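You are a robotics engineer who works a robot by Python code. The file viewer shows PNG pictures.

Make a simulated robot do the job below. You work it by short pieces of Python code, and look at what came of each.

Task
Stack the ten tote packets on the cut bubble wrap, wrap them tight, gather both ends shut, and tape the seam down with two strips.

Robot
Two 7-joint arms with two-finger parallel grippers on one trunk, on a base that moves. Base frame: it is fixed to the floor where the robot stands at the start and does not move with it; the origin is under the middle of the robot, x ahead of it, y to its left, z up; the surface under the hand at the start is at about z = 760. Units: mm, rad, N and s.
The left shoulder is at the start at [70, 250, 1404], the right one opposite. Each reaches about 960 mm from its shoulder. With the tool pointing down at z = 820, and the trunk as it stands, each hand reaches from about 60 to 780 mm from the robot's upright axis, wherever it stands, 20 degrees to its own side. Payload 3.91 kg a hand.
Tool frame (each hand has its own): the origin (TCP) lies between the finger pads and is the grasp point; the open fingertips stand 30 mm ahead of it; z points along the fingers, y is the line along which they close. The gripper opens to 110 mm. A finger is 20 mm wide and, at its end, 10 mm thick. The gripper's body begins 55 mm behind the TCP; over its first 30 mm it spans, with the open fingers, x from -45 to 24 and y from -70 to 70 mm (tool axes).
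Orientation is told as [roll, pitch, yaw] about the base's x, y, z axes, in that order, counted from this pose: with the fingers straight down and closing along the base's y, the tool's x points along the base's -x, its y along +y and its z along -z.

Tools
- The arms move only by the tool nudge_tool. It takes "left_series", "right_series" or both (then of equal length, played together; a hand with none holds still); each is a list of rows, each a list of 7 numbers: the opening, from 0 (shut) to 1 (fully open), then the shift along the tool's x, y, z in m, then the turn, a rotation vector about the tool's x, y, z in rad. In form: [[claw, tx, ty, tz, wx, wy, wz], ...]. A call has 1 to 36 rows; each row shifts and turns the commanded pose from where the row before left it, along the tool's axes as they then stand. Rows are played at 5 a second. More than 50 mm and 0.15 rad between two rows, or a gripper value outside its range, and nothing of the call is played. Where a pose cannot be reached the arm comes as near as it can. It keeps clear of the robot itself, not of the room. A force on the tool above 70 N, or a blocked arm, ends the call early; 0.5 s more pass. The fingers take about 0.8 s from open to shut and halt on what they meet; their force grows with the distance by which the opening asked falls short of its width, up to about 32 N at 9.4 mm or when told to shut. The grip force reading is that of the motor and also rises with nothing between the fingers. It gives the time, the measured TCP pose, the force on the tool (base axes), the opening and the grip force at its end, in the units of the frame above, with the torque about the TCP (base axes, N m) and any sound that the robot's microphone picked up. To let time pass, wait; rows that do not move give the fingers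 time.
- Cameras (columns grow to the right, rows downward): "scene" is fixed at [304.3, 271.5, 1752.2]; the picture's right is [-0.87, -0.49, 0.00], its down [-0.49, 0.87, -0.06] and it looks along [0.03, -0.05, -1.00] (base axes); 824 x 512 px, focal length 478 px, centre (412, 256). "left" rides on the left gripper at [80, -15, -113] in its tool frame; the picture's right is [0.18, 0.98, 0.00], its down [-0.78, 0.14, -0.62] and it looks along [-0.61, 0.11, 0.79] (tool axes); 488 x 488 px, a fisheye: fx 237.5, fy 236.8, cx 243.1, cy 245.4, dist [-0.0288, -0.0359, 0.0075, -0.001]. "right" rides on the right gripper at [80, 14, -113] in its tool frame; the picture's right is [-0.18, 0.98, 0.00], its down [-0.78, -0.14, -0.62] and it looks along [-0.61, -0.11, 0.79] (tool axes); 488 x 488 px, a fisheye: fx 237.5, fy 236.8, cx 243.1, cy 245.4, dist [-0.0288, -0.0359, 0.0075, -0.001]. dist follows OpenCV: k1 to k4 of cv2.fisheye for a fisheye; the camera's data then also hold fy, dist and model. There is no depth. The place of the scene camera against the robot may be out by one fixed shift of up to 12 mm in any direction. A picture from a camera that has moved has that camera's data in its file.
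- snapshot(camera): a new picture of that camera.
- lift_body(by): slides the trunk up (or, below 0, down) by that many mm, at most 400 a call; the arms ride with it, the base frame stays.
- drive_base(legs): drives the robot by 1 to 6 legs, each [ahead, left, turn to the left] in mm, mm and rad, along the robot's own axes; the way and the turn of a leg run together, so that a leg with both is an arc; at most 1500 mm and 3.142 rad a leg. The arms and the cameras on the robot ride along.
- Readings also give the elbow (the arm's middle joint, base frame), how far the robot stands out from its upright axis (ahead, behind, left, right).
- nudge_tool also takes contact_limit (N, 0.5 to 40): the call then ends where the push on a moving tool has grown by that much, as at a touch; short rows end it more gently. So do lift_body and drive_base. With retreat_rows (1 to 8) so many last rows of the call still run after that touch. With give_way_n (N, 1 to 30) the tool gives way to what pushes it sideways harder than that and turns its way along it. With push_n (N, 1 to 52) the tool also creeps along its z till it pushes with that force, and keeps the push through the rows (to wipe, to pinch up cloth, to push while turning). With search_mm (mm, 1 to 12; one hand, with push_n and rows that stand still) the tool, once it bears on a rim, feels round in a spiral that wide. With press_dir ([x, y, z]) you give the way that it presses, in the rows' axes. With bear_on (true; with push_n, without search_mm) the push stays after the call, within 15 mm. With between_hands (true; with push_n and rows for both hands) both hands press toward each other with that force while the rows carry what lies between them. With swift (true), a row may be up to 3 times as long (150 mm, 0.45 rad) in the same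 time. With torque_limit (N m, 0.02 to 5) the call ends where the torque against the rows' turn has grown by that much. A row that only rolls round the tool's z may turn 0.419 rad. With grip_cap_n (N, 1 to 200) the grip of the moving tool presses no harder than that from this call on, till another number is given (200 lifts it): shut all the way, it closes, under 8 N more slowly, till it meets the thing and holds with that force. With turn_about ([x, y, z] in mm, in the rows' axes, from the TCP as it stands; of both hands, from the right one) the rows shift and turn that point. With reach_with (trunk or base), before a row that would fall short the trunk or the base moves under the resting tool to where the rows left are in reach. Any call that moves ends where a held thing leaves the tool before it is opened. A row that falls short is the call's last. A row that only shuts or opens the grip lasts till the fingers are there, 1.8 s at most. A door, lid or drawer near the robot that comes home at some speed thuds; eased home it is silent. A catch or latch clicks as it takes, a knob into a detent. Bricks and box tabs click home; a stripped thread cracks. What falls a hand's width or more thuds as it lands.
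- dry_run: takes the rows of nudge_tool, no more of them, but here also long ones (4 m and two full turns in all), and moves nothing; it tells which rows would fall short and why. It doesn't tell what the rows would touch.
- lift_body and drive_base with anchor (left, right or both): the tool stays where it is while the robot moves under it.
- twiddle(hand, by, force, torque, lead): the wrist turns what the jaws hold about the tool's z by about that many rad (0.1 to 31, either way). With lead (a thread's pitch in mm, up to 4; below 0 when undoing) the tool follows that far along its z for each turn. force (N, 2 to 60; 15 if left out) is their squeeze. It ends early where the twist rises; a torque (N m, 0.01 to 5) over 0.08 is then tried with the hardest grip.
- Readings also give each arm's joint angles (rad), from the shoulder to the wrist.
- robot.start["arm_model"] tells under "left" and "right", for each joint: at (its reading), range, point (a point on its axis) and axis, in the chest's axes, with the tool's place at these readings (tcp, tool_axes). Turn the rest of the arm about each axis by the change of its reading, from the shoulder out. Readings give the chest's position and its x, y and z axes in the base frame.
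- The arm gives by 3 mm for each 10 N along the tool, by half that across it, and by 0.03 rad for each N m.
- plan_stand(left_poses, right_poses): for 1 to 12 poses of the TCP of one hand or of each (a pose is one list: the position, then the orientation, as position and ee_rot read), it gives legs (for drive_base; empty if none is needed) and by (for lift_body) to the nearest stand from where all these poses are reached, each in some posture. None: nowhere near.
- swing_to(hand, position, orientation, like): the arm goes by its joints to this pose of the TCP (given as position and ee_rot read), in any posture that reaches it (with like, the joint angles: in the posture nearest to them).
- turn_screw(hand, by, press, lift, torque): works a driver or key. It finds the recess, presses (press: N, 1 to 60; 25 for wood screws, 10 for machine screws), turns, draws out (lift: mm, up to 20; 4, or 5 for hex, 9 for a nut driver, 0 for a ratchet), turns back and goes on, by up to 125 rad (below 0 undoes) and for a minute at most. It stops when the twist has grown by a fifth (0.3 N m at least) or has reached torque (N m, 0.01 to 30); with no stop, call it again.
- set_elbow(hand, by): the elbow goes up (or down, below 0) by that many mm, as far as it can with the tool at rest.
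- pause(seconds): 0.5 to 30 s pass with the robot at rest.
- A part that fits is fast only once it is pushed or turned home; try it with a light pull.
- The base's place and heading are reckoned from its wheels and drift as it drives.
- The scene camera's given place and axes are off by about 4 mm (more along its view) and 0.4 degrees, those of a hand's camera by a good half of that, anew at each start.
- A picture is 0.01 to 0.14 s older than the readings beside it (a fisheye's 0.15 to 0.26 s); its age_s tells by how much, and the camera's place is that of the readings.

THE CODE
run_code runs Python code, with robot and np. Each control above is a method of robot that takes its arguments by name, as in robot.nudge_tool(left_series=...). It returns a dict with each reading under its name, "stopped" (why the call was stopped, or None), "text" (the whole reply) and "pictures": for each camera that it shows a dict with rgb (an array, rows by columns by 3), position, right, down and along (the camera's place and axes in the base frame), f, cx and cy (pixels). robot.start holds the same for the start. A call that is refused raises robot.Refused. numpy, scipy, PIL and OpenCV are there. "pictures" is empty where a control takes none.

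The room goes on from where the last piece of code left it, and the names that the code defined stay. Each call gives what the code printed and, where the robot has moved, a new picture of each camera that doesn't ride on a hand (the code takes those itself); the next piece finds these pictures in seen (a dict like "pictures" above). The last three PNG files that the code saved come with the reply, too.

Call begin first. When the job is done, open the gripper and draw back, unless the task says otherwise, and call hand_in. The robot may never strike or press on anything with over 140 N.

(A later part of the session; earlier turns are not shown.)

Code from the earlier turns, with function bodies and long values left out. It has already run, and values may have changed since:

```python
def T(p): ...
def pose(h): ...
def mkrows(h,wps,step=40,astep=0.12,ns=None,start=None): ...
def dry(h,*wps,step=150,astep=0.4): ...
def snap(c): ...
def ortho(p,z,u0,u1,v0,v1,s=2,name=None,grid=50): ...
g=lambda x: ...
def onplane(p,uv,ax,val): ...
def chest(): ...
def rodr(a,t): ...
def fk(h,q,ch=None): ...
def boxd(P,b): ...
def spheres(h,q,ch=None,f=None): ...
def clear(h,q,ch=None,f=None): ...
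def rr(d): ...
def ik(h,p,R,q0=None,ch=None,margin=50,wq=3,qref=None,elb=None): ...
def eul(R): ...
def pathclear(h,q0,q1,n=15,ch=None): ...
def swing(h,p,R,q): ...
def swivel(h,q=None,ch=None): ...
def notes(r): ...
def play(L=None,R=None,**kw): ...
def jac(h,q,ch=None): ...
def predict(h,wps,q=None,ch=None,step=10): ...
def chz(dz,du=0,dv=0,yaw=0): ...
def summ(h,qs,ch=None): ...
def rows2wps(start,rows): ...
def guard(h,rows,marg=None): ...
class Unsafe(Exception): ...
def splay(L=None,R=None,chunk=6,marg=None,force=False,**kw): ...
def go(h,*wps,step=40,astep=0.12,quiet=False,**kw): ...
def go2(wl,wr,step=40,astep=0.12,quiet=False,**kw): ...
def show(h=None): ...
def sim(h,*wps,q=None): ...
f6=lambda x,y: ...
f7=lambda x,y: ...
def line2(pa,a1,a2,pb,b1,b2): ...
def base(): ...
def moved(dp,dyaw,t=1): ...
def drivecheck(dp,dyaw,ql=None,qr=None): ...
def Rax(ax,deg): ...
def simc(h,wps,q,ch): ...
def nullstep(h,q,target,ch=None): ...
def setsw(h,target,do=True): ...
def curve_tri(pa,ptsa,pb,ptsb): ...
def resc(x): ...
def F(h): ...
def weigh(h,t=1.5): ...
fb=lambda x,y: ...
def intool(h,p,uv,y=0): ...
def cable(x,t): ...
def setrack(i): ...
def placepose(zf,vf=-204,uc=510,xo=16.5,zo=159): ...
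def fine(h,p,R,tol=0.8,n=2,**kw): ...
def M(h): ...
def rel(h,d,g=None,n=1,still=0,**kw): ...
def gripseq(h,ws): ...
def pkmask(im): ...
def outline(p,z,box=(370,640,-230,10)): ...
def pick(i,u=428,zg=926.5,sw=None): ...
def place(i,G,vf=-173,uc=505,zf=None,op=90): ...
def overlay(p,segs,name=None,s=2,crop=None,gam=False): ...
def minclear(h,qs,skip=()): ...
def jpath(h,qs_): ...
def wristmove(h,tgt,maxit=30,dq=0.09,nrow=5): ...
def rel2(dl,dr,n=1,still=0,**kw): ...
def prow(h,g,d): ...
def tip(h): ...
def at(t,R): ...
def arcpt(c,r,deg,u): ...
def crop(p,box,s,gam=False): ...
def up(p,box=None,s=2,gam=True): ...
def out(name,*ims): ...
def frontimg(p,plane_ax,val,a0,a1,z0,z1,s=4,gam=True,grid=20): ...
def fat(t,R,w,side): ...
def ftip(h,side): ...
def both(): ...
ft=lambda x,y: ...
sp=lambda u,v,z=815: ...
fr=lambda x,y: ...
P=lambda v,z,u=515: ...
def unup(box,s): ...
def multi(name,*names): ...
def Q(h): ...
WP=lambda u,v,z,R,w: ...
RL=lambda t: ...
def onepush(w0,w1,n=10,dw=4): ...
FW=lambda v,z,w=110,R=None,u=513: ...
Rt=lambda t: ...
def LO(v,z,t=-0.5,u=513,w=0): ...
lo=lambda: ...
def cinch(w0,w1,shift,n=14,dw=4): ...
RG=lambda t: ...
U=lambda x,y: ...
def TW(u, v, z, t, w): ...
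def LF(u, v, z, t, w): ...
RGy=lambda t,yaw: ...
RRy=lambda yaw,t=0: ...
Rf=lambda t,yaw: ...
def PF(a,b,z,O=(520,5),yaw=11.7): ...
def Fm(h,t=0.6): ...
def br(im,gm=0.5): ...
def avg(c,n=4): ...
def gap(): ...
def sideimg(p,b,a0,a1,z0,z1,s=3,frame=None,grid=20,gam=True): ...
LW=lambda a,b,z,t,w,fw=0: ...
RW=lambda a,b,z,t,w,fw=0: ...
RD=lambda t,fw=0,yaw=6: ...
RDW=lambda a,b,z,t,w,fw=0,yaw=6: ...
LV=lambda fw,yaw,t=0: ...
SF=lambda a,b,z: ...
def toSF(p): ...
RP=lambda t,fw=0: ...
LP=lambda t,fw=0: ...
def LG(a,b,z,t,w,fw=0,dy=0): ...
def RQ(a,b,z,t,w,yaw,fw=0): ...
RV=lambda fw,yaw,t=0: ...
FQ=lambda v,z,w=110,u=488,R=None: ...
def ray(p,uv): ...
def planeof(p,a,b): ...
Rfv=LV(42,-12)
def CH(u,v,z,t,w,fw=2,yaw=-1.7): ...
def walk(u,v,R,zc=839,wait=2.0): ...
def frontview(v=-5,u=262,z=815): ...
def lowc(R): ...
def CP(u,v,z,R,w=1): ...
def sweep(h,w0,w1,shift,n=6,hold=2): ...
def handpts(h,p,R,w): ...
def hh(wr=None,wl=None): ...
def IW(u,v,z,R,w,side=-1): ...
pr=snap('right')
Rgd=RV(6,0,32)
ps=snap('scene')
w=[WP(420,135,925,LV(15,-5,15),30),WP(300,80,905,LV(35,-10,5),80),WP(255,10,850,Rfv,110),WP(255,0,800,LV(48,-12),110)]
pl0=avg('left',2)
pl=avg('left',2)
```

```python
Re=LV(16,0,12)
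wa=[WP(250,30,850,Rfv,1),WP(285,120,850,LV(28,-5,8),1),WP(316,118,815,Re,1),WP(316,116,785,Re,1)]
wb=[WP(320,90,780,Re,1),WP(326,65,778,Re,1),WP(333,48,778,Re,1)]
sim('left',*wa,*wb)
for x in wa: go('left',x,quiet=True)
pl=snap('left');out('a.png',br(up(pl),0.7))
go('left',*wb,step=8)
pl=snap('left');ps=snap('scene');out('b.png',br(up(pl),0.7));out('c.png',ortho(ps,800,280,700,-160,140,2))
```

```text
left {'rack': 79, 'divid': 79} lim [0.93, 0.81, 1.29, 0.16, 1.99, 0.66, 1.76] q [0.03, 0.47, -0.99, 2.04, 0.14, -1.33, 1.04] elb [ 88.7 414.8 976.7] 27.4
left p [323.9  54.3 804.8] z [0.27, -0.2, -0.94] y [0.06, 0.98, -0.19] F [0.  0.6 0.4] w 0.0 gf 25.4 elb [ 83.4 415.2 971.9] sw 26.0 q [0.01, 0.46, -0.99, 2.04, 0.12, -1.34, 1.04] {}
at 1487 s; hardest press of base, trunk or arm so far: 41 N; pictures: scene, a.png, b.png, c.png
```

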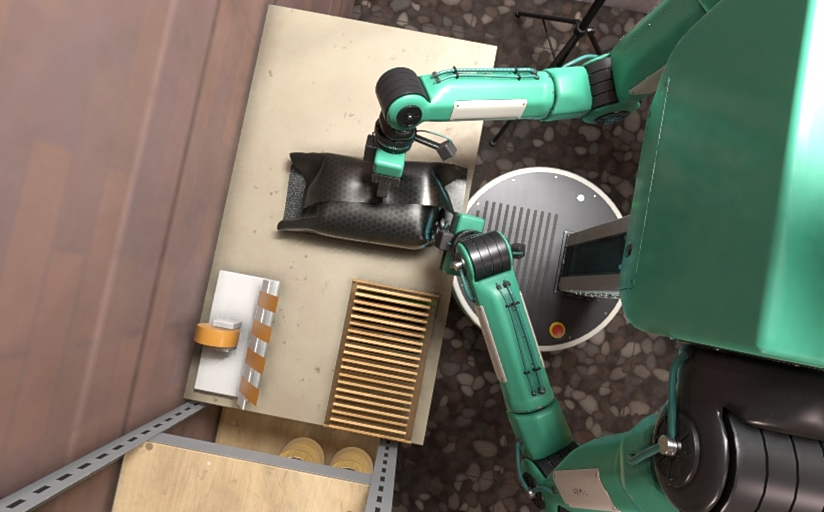

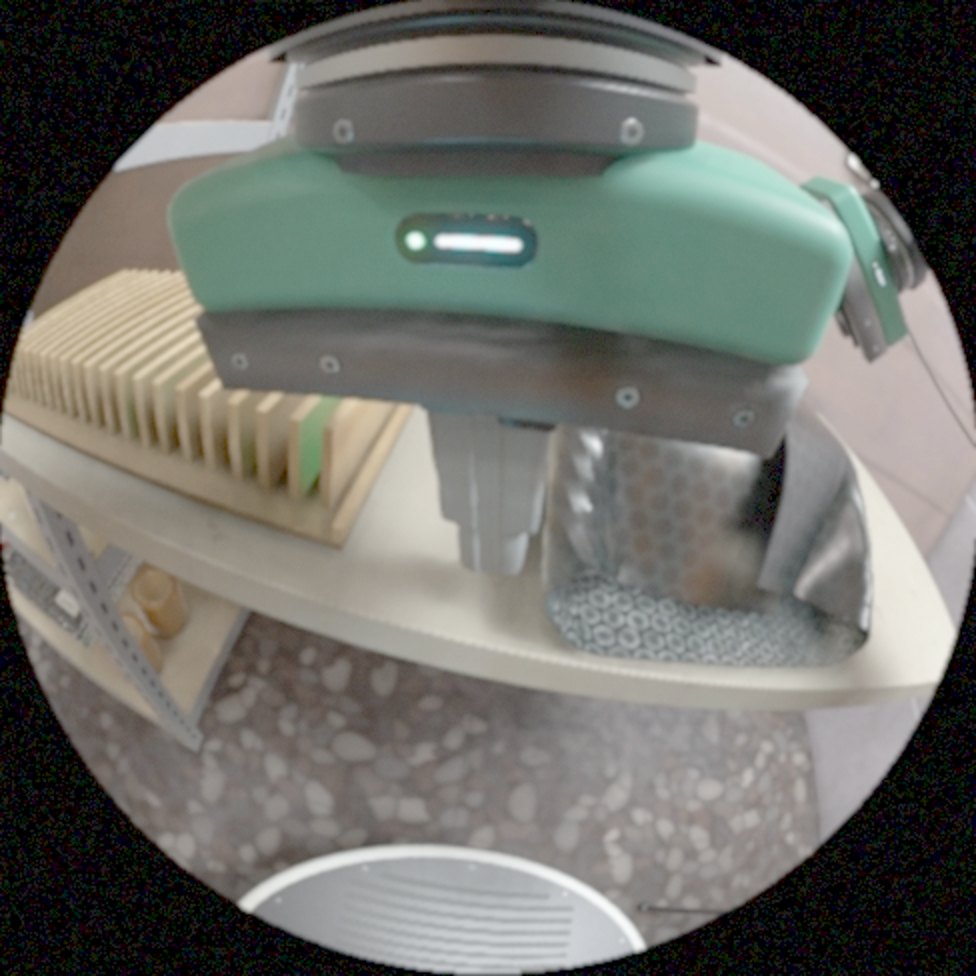

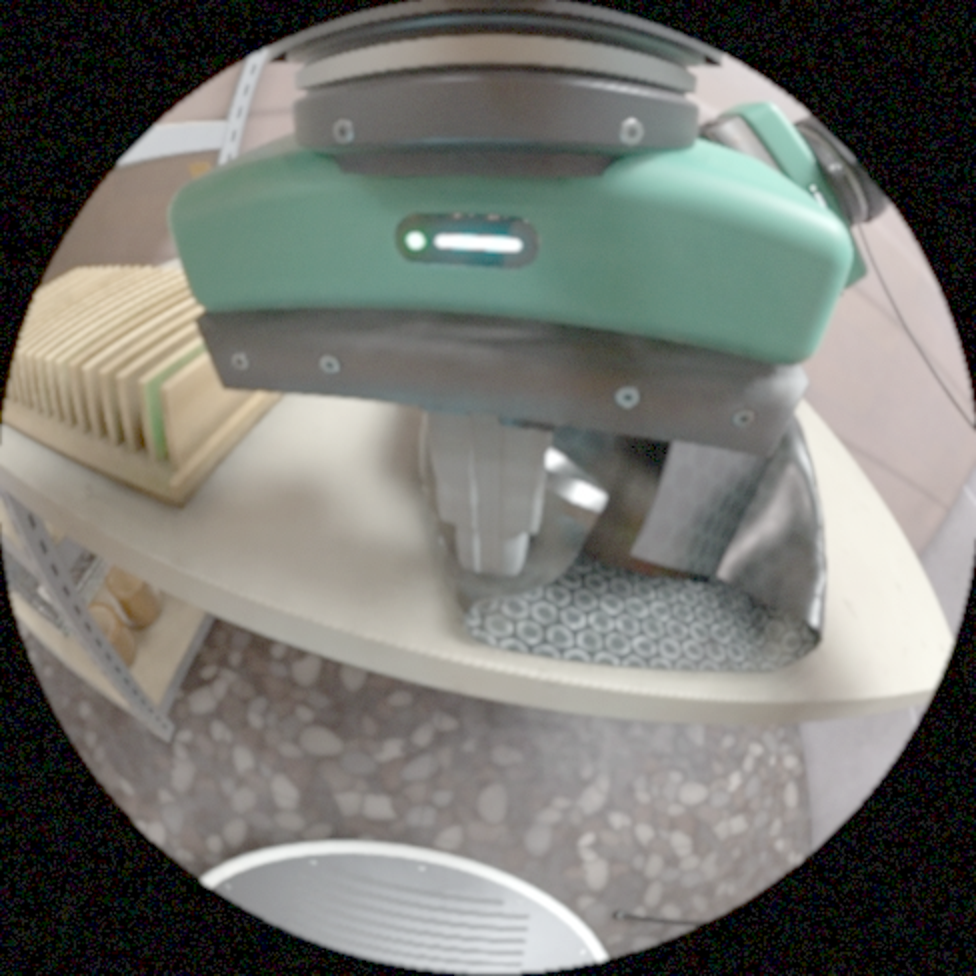

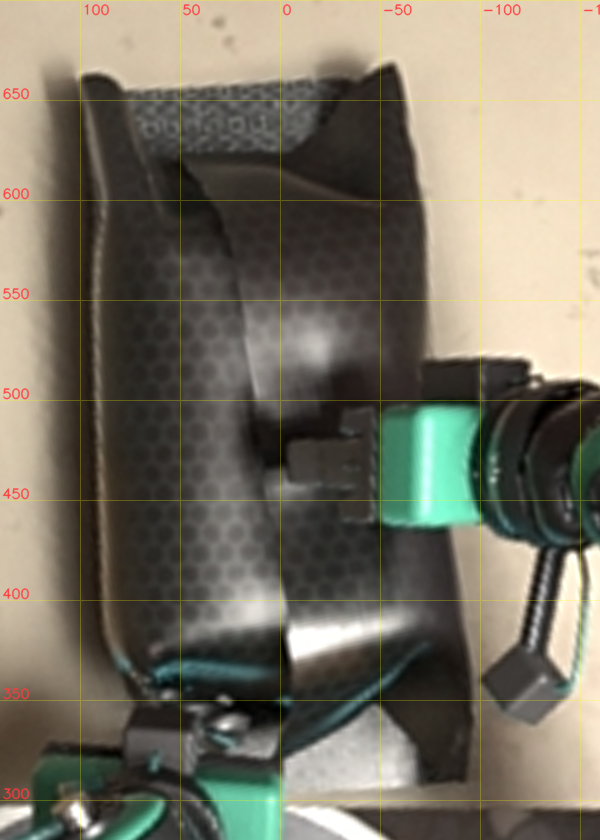

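```python
go('left',WP(335,34,777,Re,1),step=7,quiet=True)
Rp=LV(8,0,4)
go('left',WP(333,34,775,Rp,1),quiet=True)
r=rel('left',(0,0,-16),n=8,contact_limit=10);print(tip('left'),F('left'))
pl=snap('left');out('a.png',br(up(pl),0.7));out('b.png',br(ortho(pl,768,280,400,-110,130,4,grid=20),0.7))
```

```text
NOTE: ["stopped in row 7 (left hand): the force on the tool changed by as much as was asked; the commanded pose now lies on the row's line, as far along as the tool got"]
[332.7  35.6 768.2] [ 1.2 -0.4  2.7]
at 1492 s; hardest press of base, trunk or arm so far: 41 N; pictures: scene, a.png, b.png
```

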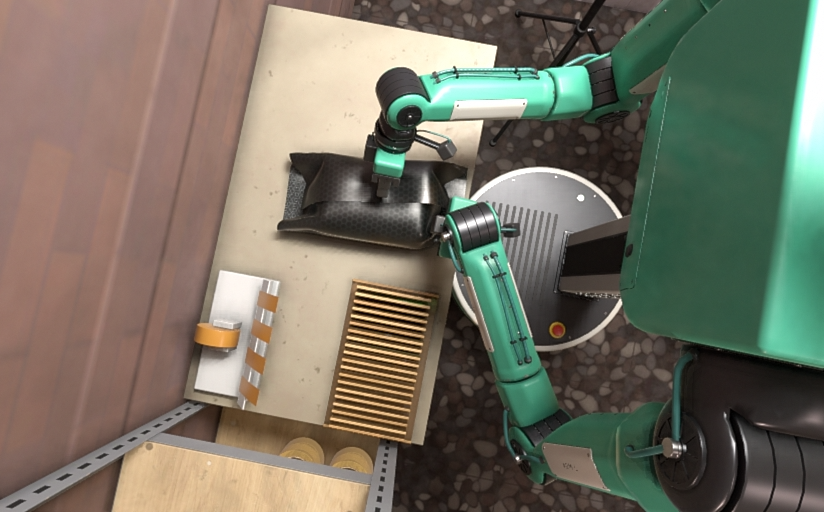

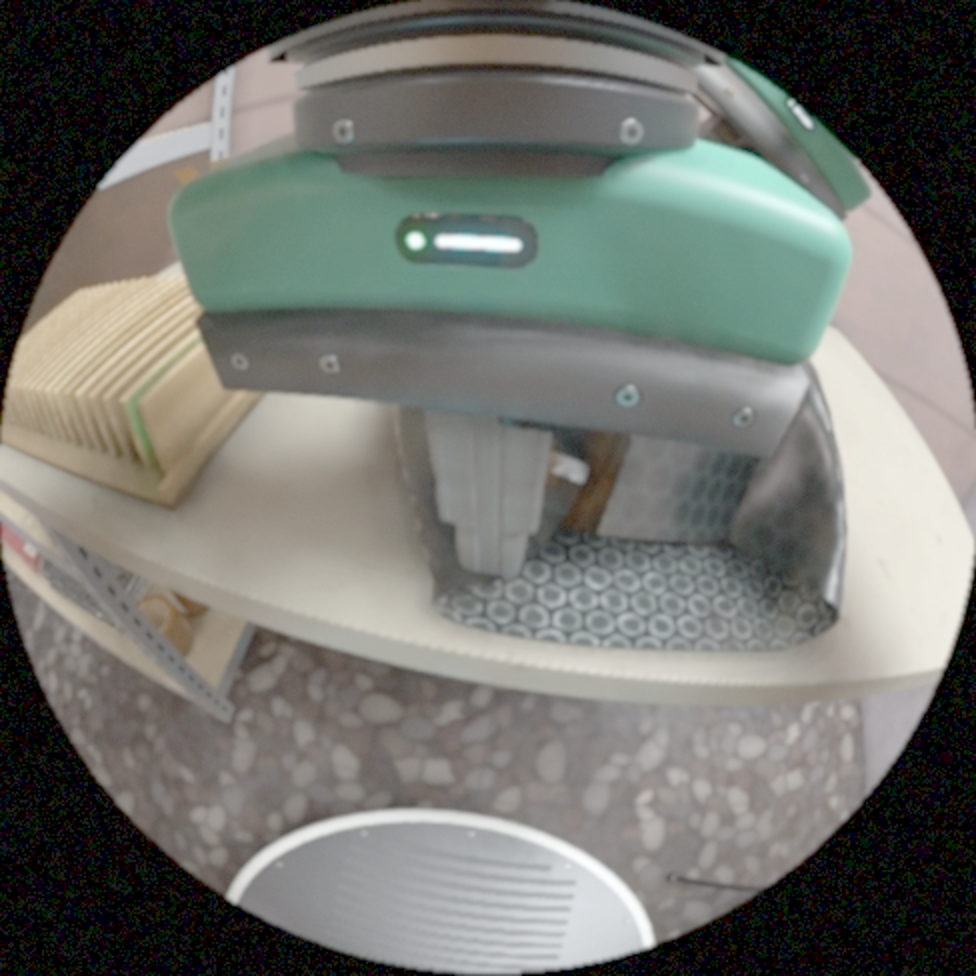

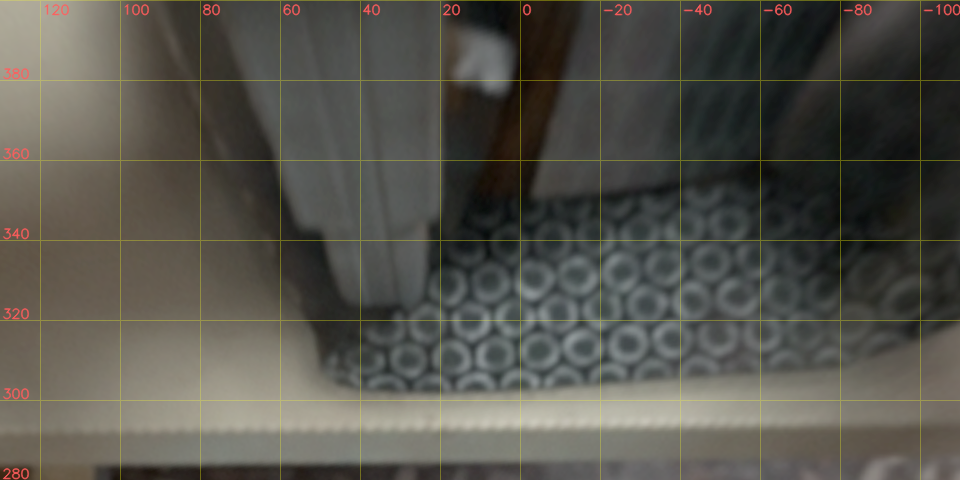

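```python
def pressat(h,pts,R,zup=774,zdn=763.0,lim=14,w=1):
    for u,v in pts:
        p=tip(h)
        go(h,WP(p[0],p[1],max(zup,p[2]),R,w),WP(u,v,zup,R,w),step=12,quiet=True)
        go(h,WP(u,v,zdn,R,w),step=2.5,quiet=True,contact_limit=lim)
        print(tip(h),F(h))
pressat('left',[(318,46),(338,56),(352,62)],Rp)
p=tip('left')
go('left',WP(p[0]-6,p[1]+4,790,Rp,1),WP(310,70,830,LV(20,-3,4),1),WP(275,20,850,LV(35,-10),110),step=20,quiet=True)
pl=avg('left',2);ps=snap('scene');out('a.png',br(up(pl),0.7));out('c.png',ortho(ps,800,280,700,-160,140,2))
```

```text
[318.6  44.7 768.2] [ 1.3 -0.3  5. ]
[338.3  56.7 766.3] [ 1.8  1.1 11.9]
[352.4  63.3 766.5] [ 0.6 -1.4  8.5]
at 1501 s; hardest press of base, trunk or arm so far: 41 N; pictures: scene, a.png, c.png
```

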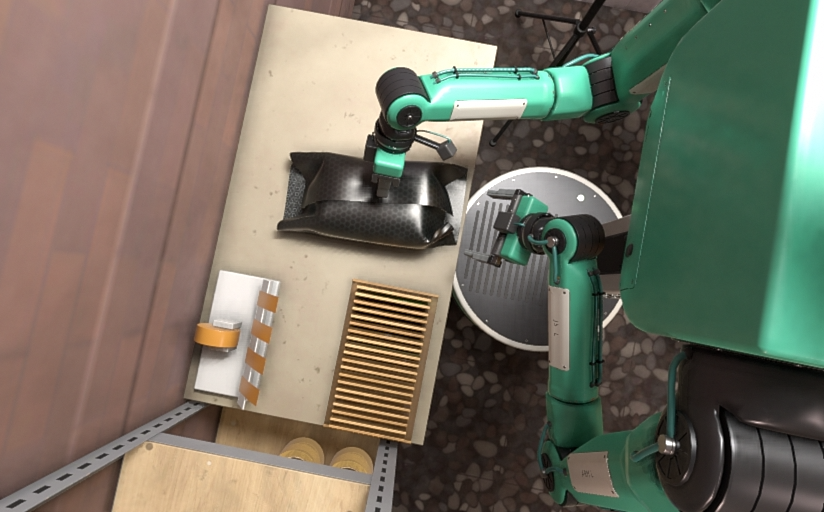

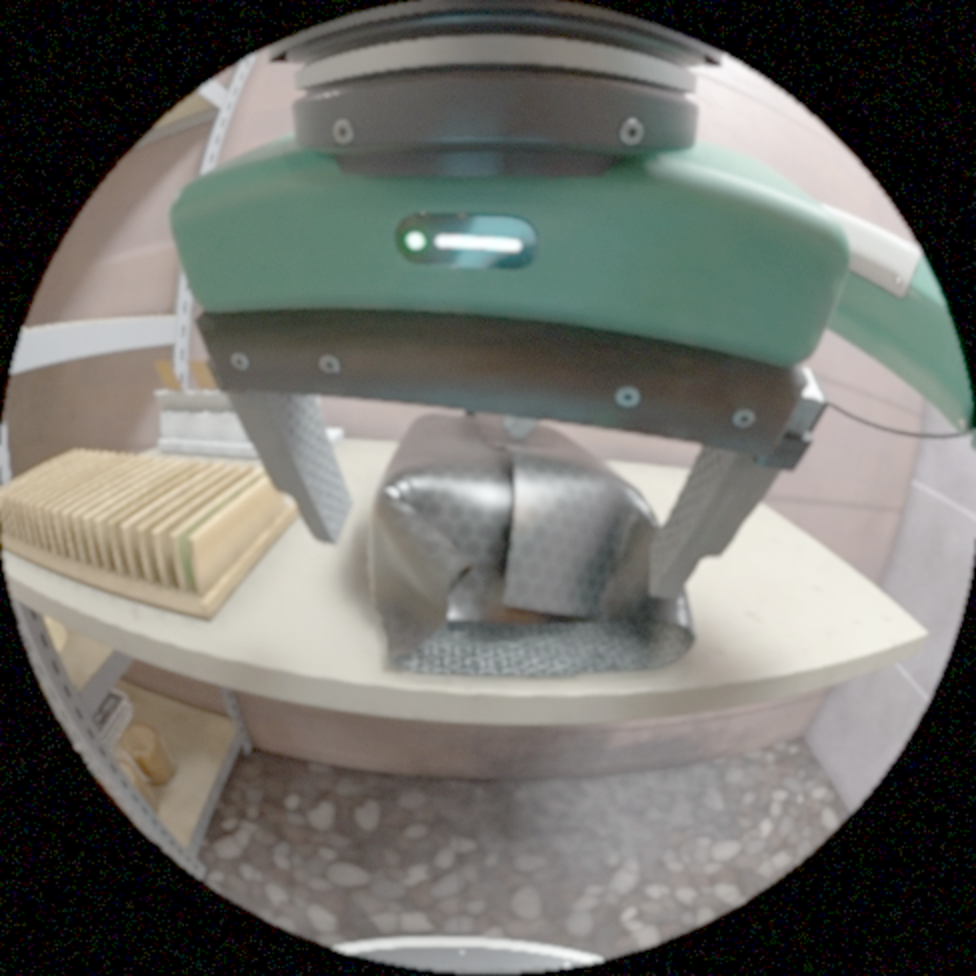

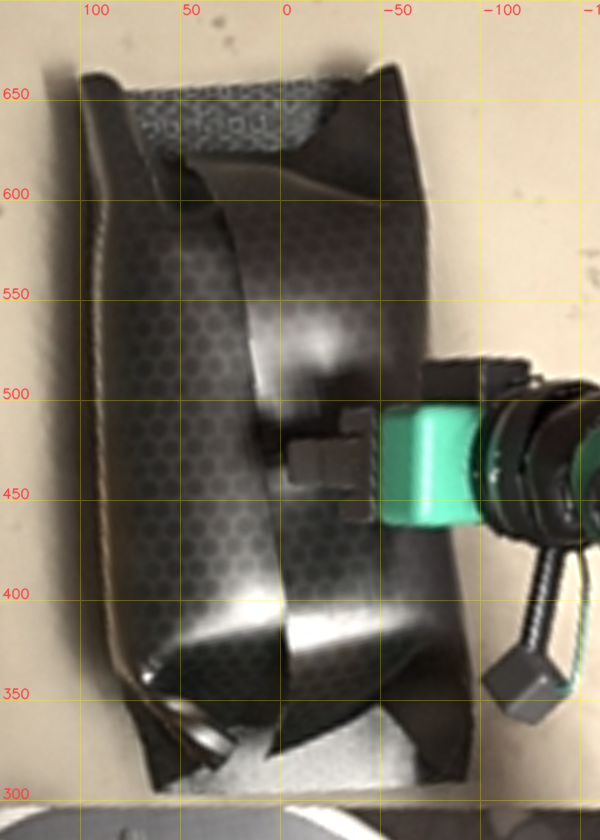

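```python
Re2=LV(18,0,0)
wa=[WP(280,-60,850,LV(28,-5,0),1),WP(305,-114,830,LV(22,0,0),1),WP(319,-114,785,Re2,1)]
wb=[WP(323,-88,780,Re2,1),WP(329,-62,778,Re2,1),WP(336,-42,778,Re2,1),WP(338,-31,777,Re2,1)]
print([hh((*pose('right'),1),x) for x in wa+wb]);sim('left',*wa,*wb)
for x in wa: go('left',x,quiet=True)
show('left')
pl=snap('left');out('a.png',br(up(pl),0.7))
go('left',*wb,step=8)
pl=snap('left');ps=snap('scene');out('b.png',br(up(pl),0.7));out('c.png',br(ortho(pl,768,280,400,-110,130,4,grid=20),0.7))
```

```text
[68, 45, 36, 34, 29, 23, 21]
left {} lim [1.11, 0.36, 1.28, 0.31, 2.38, 0.3, 1.91] q [0.02, 0.14, -1.04, 1.85, -0.18, -1.58, 1.03] elb [ 87.  288.4 943.3] 7.5
NOTE: ['left hand out of reach, approached as far as the arm can: row 2 (row 2: the arm would meet the other arm; short by 33.0 mm and 0.07 rad)']
NOTE: ['left hand out of reach, approached as far as the arm can: row 1 (row 1: the arm would meet the other arm; short by 32.0 mm and 0.07 rad)']
left p [279.1 -86.7 866.6] z [0.42, -0.02, -0.91] y [0.04, 1.0, -0.0] F [-0.1 -1.  -0.3] w 0.2 gf 23.1 elb [ 75.  254.9 942.2] sw 1.2 q [-0.0, 0.06, -1.22, 1.95, -0.39, -1.7, 1.08] {}
NOTE: ['left hand out of reach, approached as far as the arm can: row 1 (row 1: the arm would meet the other arm; short by 6.0 mm and 0.017 rad)']
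NOTE: ['left hand out of reach, approached as far as the arm can: row 1 (row 1: the arm would meet the other arm; short by 8.0 mm and 0.017 rad)']
left p [293.4 -49.2 864.3] z [0.42, -0.02, -0.91] y [0.04, 1.0, -0.0] F [-0.5  0.8  0.7] w 0.2 gf 22.7 elb [ 76.9 286.  937.2] sw 4.0 q [-0.0, 0.14, -1.16, 2.02, -0.34, -1.68, 1.05] {}
at 1506 s; hardest press of base, trunk or arm so far: 41 N; pictures: scene, a.png, b.png, c.png
```

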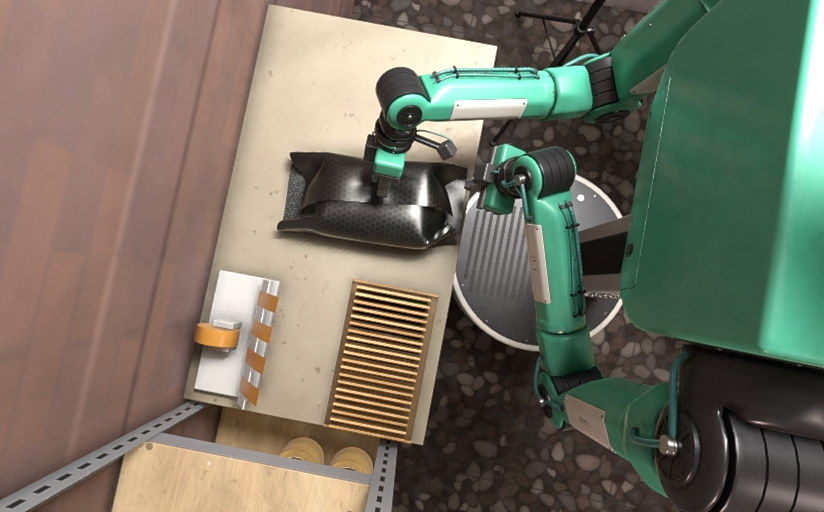

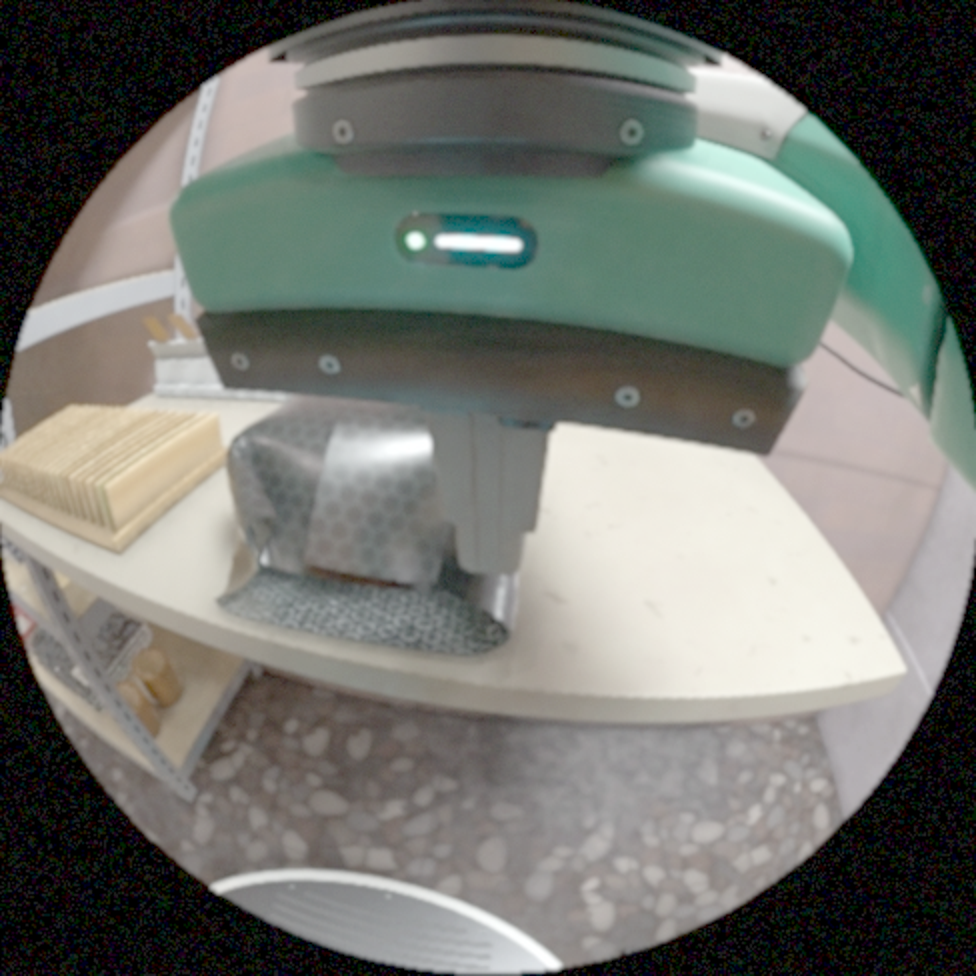

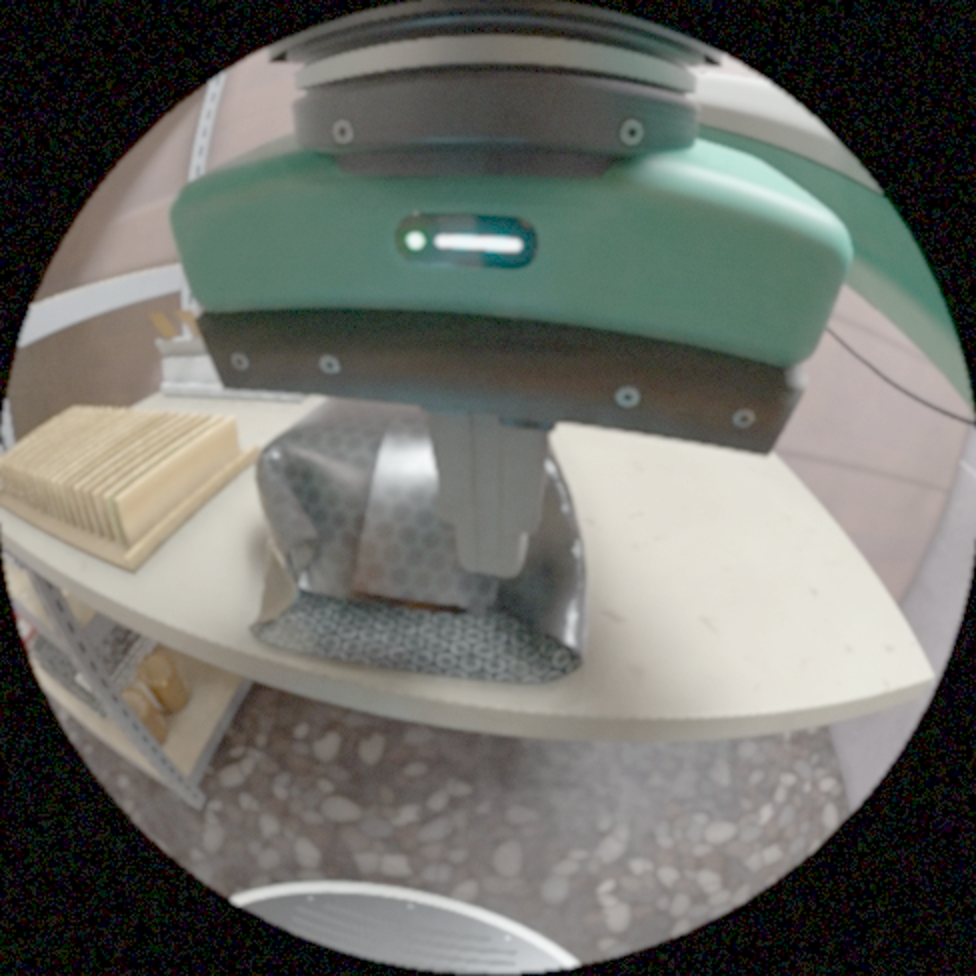

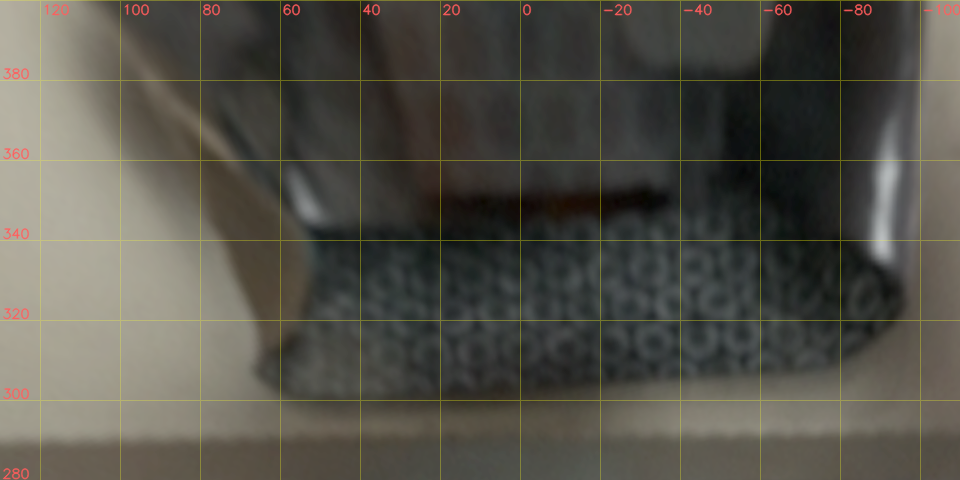

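```python
Re3=LV(16,2,8)
wa=[IW(300,6,835,LV(22,2,8),110,1),IW(318,6,800,Re3,110,1),IW(320,6,767,Re3,110,1)]
rows,_=mkrows('left',wa)
print(robot.dry_run(left_series=rows)['text'])
print([hh((*pose('right'),1),x) for x in wa]);sim('left',*wa)
```

```text
every row is in reach
[43, 27, 33]
left {} lim [1.11, 0.54, 1.4, 0.44, 2.52, 0.33, 1.92] q [-0.02, 0.17, -1.03, 1.89, -0.1, -1.48, 1.06] elb [ 72.8 298.1 943.7] 6.3
at 1506 s; hardest press of base, trunk or arm so far: 41 N; pictures: scene
```

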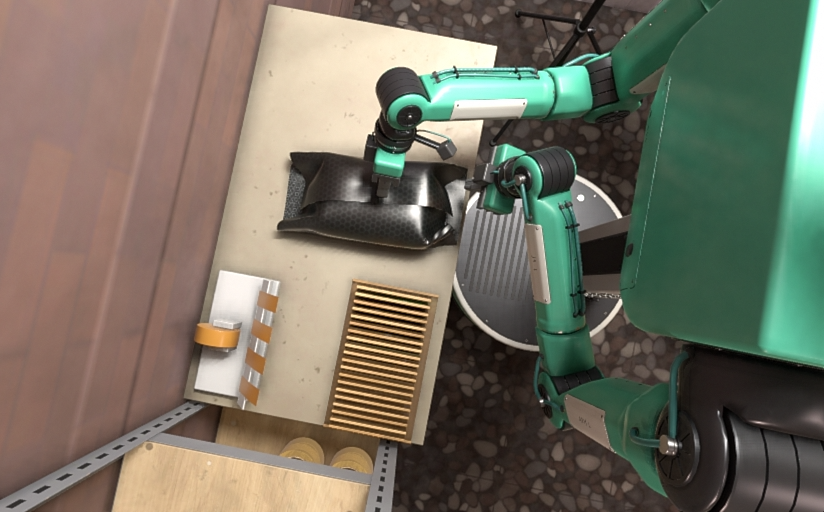

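```python
go('left',wa[0],IW(322,6,800,Re3,110,1),IW(326,6,770,Re3,110,1),step=20)
rel('left',(0,0,-6),n=4,contact_limit=4);print(ftip('left',1),ftip('left',-1),F('left'))
pl=snap('left');out('a.png',br(up(pl),0.7))
y_=pose('left')[1][:,1]
sweep('left',110,34,y_*38,n=12,hold=0);print(ftip('left',1),ftip('left',-1),F('left'))
pl=snap('left');out('b.png',br(up(pl),0.7));out('c.png',br(ortho(pl,768,280,400,-110,130,4,grid=20),0.7))
```

```text
left p [316.9 -44.1 805.5] z [0.28, -0.13, -0.95] y [-0.0, 0.99, -0.14] F [-0.  -0.7 -0.2] w 109.9 gf 0.0 elb [ 79.1 300.3 944.3] sw 7.0 q [-0.0, 0.17, -1.03, 1.89, -0.1, -1.49, 1.06] {}
[325.    6.2 766.9] [ 325.6 -102.6  781.5] [-0.9  0.6  4.1]
[325.4   7.  767. ] [325.6 -26.3 771.4] [0.2 0.3 5.1]
at 1512 s; hardest press of base, trunk or arm so far: 41 N; pictures: scene, a.png, b.png, c.png
```

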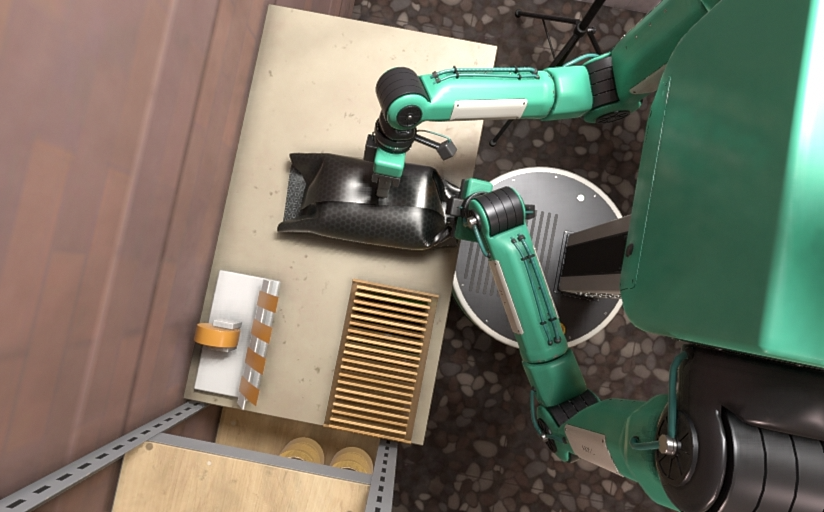

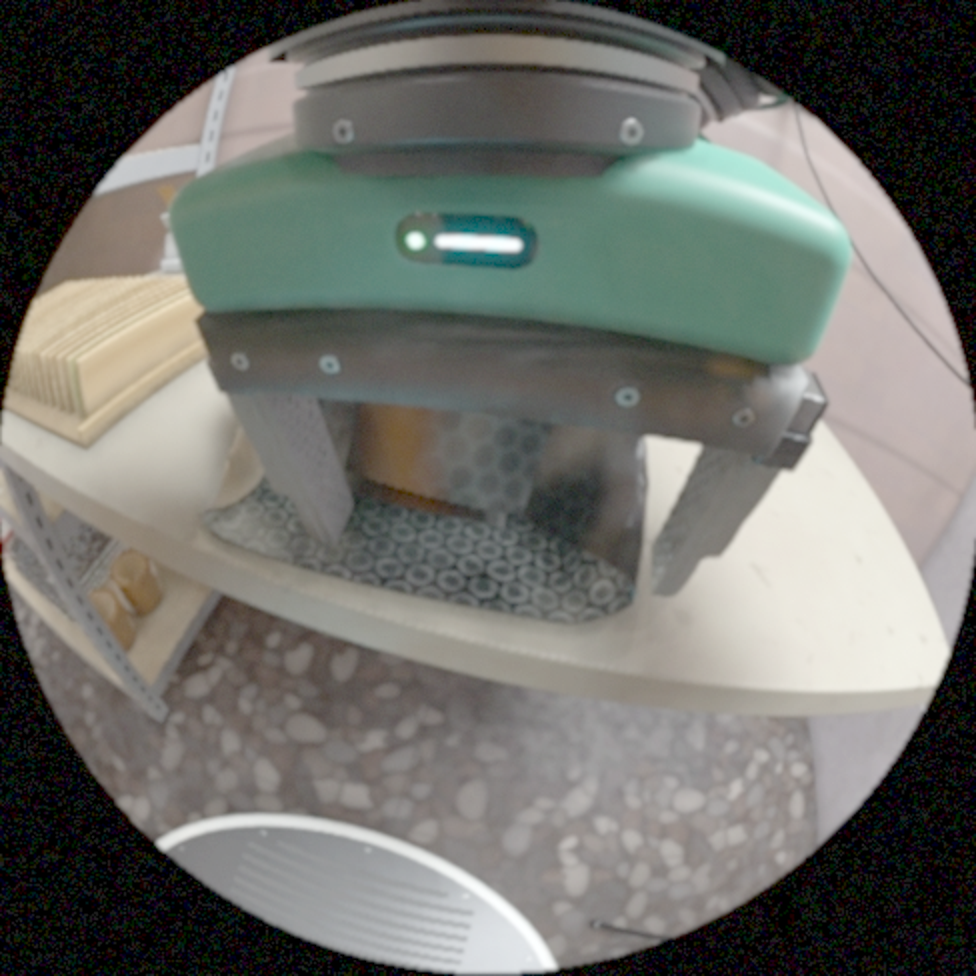

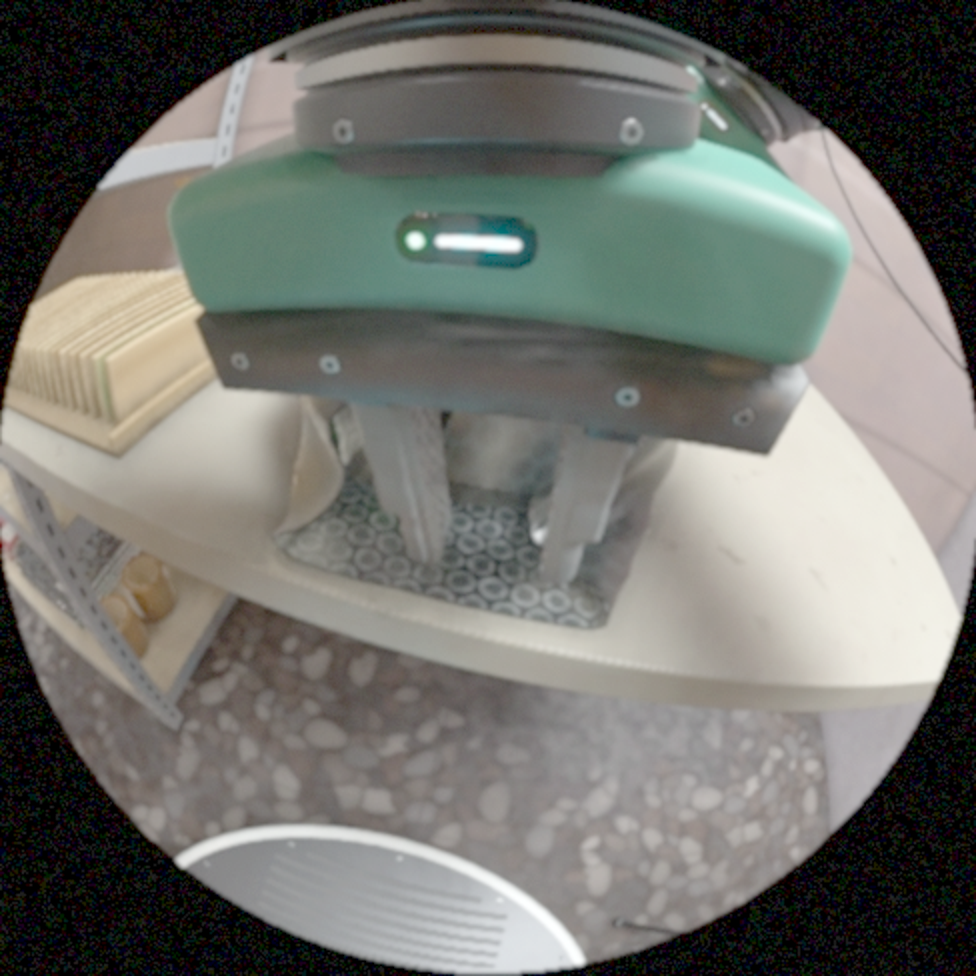

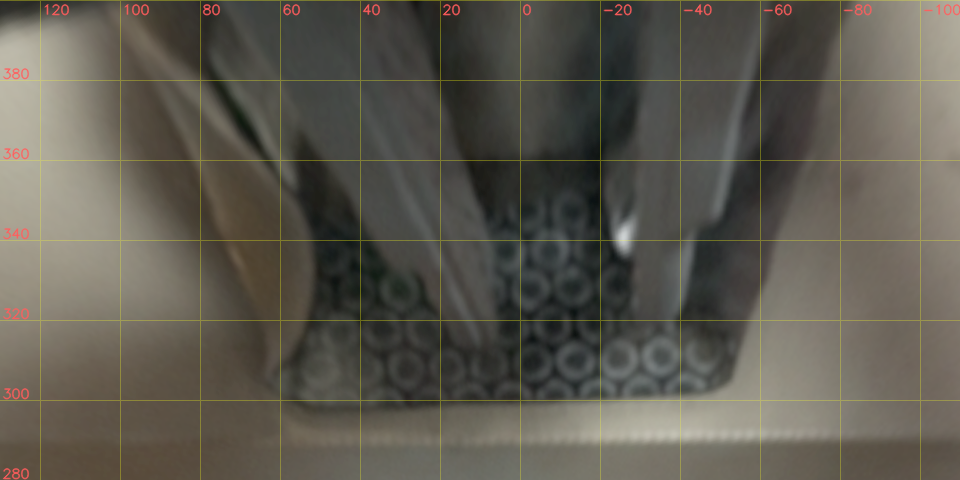

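```python
Rp2=LV(10,2,0)
def pressf(h,pts,R,w,side,zup=774,zdn=763.5,lim=14):
    for u,v in pts:
        p=ftip(h,side)
        go(h,IW(p[0],p[1],max(zup,p[2]),R,w,side),IW(u,v,zup,R,w,side),step=10,astep=0.06,quiet=True)
        go(h,IW(u,v,zdn,R,w,side),step=2.5,quiet=True,contact_limit=lim)
        print(ftip(h,side),F(h))
dry('left',IW(330,-30,774,Rp2,34,-1),IW(320,-44,764,Rp2,34,-1),IW(354,-58,764,Rp2,34,-1));print(hh((*pose('right'),1),IW(354,-58,764,Rp2,34,-1)))
pressf('left',[(330,-34),(320,-44),(338,-51)],Rp2,34,-1)
pl=snap('left');out('a.png',br(up(pl),0.7))
```

```text
left hand would fall short: row 3 (row 3: the arm would meet the other arm; short by 3.0 mm and 0.0 rad; the last pose is in reach with the trunk moved by 50.0 mm; with reach_with the robot looks for a place from which the rows are in reach)
3
[329.7 -33.3 766.1] [ 0.1 -0.9  5.4]
[318.4 -43.  765.6] [ 1.3 -0.3  7.7]
[338.1 -50.6 766.4] [ 1.2 -0.1  9.2]
at 1519 s; hardest press of base, trunk or arm so far: 41 N; pictures: scene, a.png
```

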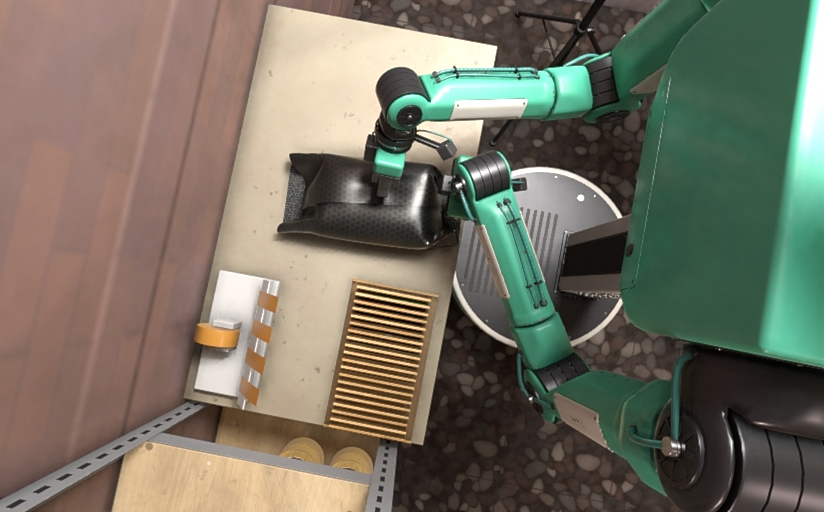

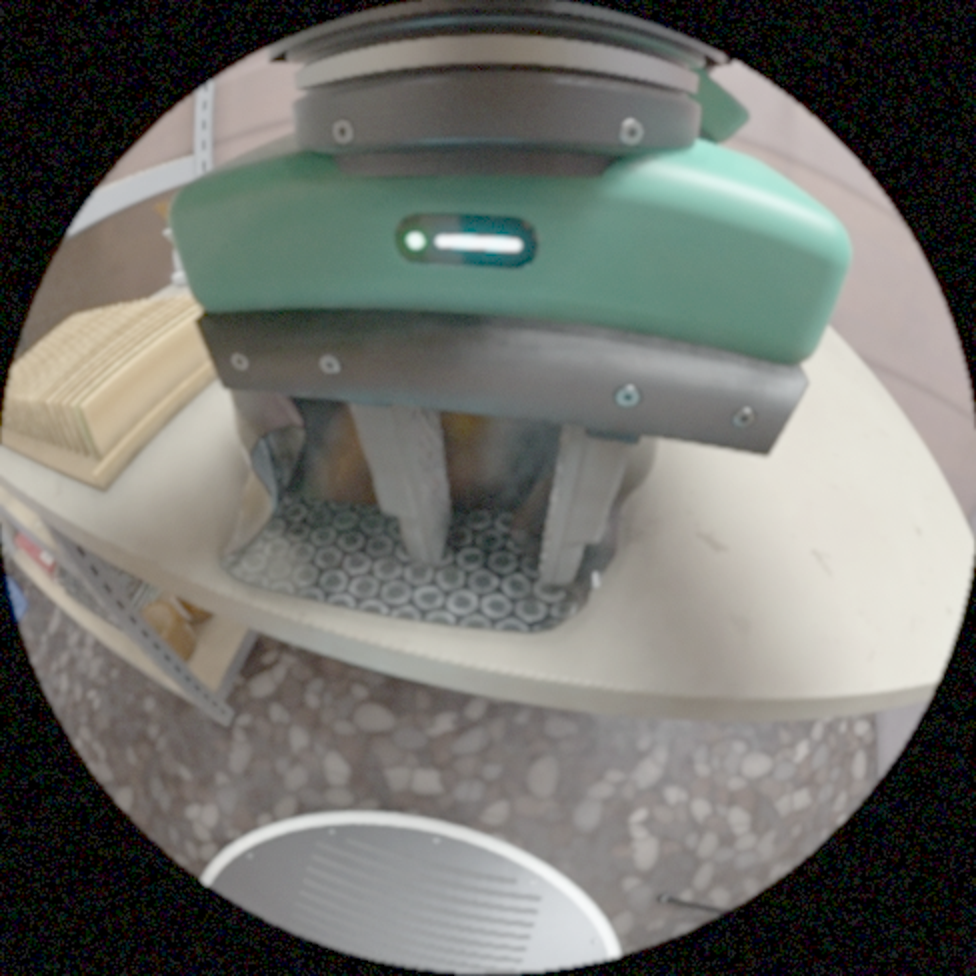

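```python
p=tip('left')
go('left',WP(p[0]-8,p[1]+6,790,LV(14,2,2),34),WP(300,-15,830,LV(22,-3,2),34),WP(275,0,850,LV(35,-10),110),step=20,quiet=True)
pl=avg('left',2);ps=snap('scene');out('a.png',br(up(pl),0.7));out('c.png',ortho(ps,800,280,700,-160,140,2))
```

```text
at 1522 s; hardest press of base, trunk or arm so far: 41 N; pictures: scene, a.png, c.png
```

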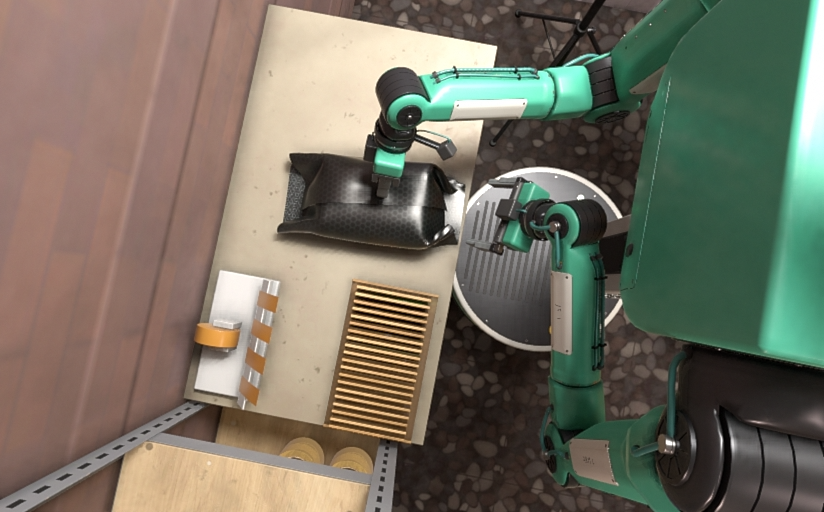

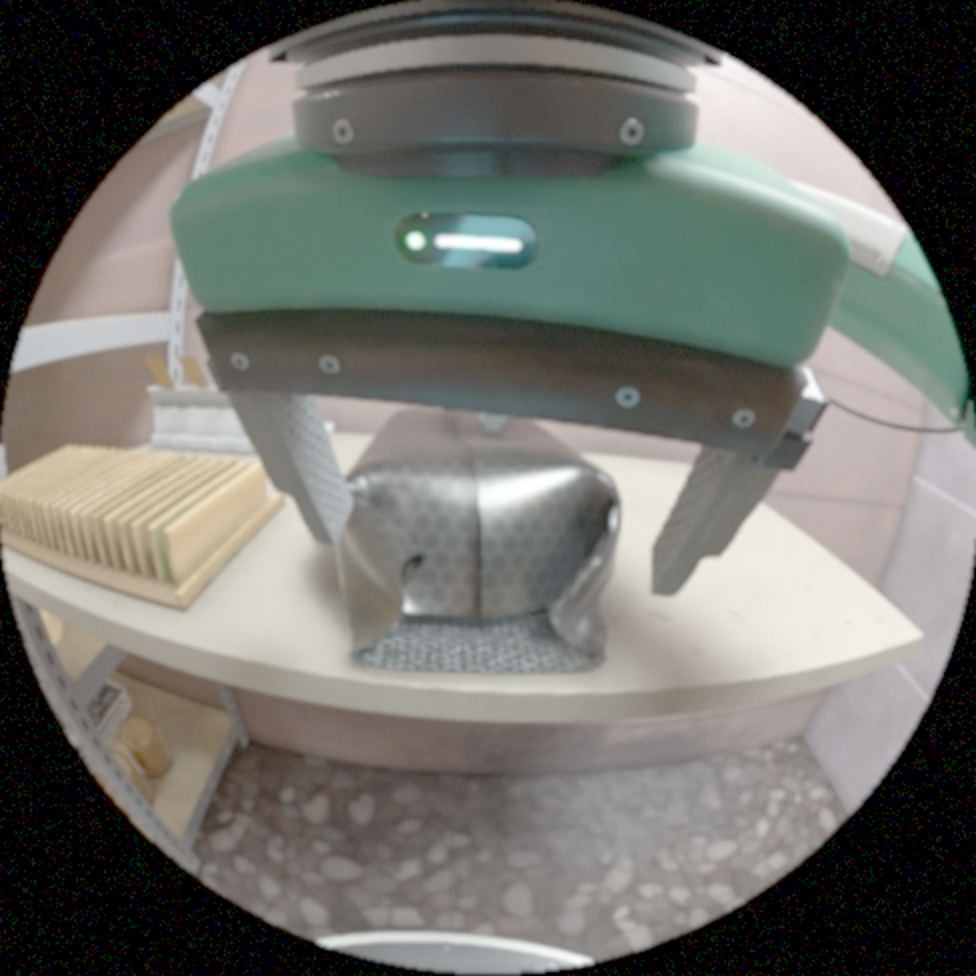

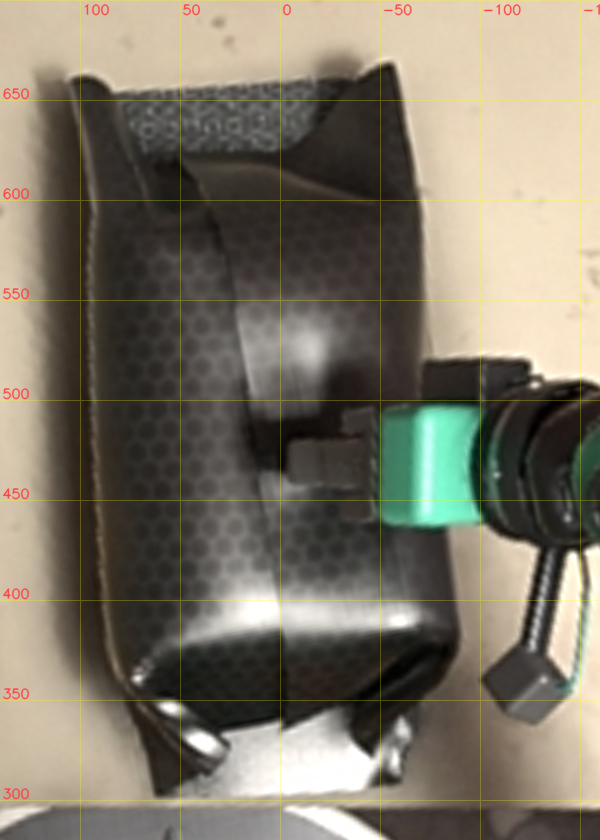

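```python
Re4=LV(-6,3,3)
w0=[WP(300,80,890,LV(30,-8,5),30),WP(420,125,910,LV(18,-5,12),1),WP(540,120,900,LV(10,0,10),1),WP(635,118,850,LV(-2,3,3),1)]
wa=[WP(640,119,810,Re4,1),WP(640,118,785,Re4,1)]
wb=[WP(636,98,780,Re4,1),WP(630,76,778,Re4,1),WP(623,58,778,Re4,1),WP(621,49,777,Re4,1)]
print([hh((*pose('right'),1),x) for x in w0+wa+wb]);sim('left',*w0[:2]);sim('left',*w0);sim('left',*w0,*wa,*wb)
```

```text
[101, 81, 60, 92, 100, 102, 86, 70, 57, 53]
left {'post1': 107} lim [1.1, 0.76, 1.28, 0.12, 2.34, 0.47, 1.92] q [0.24, 0.64, -0.79, 2.23, 0.53, -1.5, 0.89] elb [ 159.6  476.5 1025.1] 46.4
left {'post1': 44, 'board': 67, 'wall': 116, 'tape': 50} lim [1.1, 0.66, 1.28, 0.12, 2.14, 0.37, 1.92] q [0.72, 0.26, -0.81, 1.25, 0.72, -1.64, 0.69] elb [ 335.2  337.4 1057.6] 42.3
left {'post1': 44, 'board': 67, 'wall': 96, 'tape': 25} lim [1.1, 0.49, 1.28, 0.12, 2.12, 0.37, 1.92] q [0.72, 0.08, -0.87, 0.98, 0.69, -1.52, 0.67] elb [ 340.2  268.1 1049.5] 38.8
at 1522 s; hardest press of base, trunk or arm so far: 41 N; pictures: none, as the robot has not moved
```

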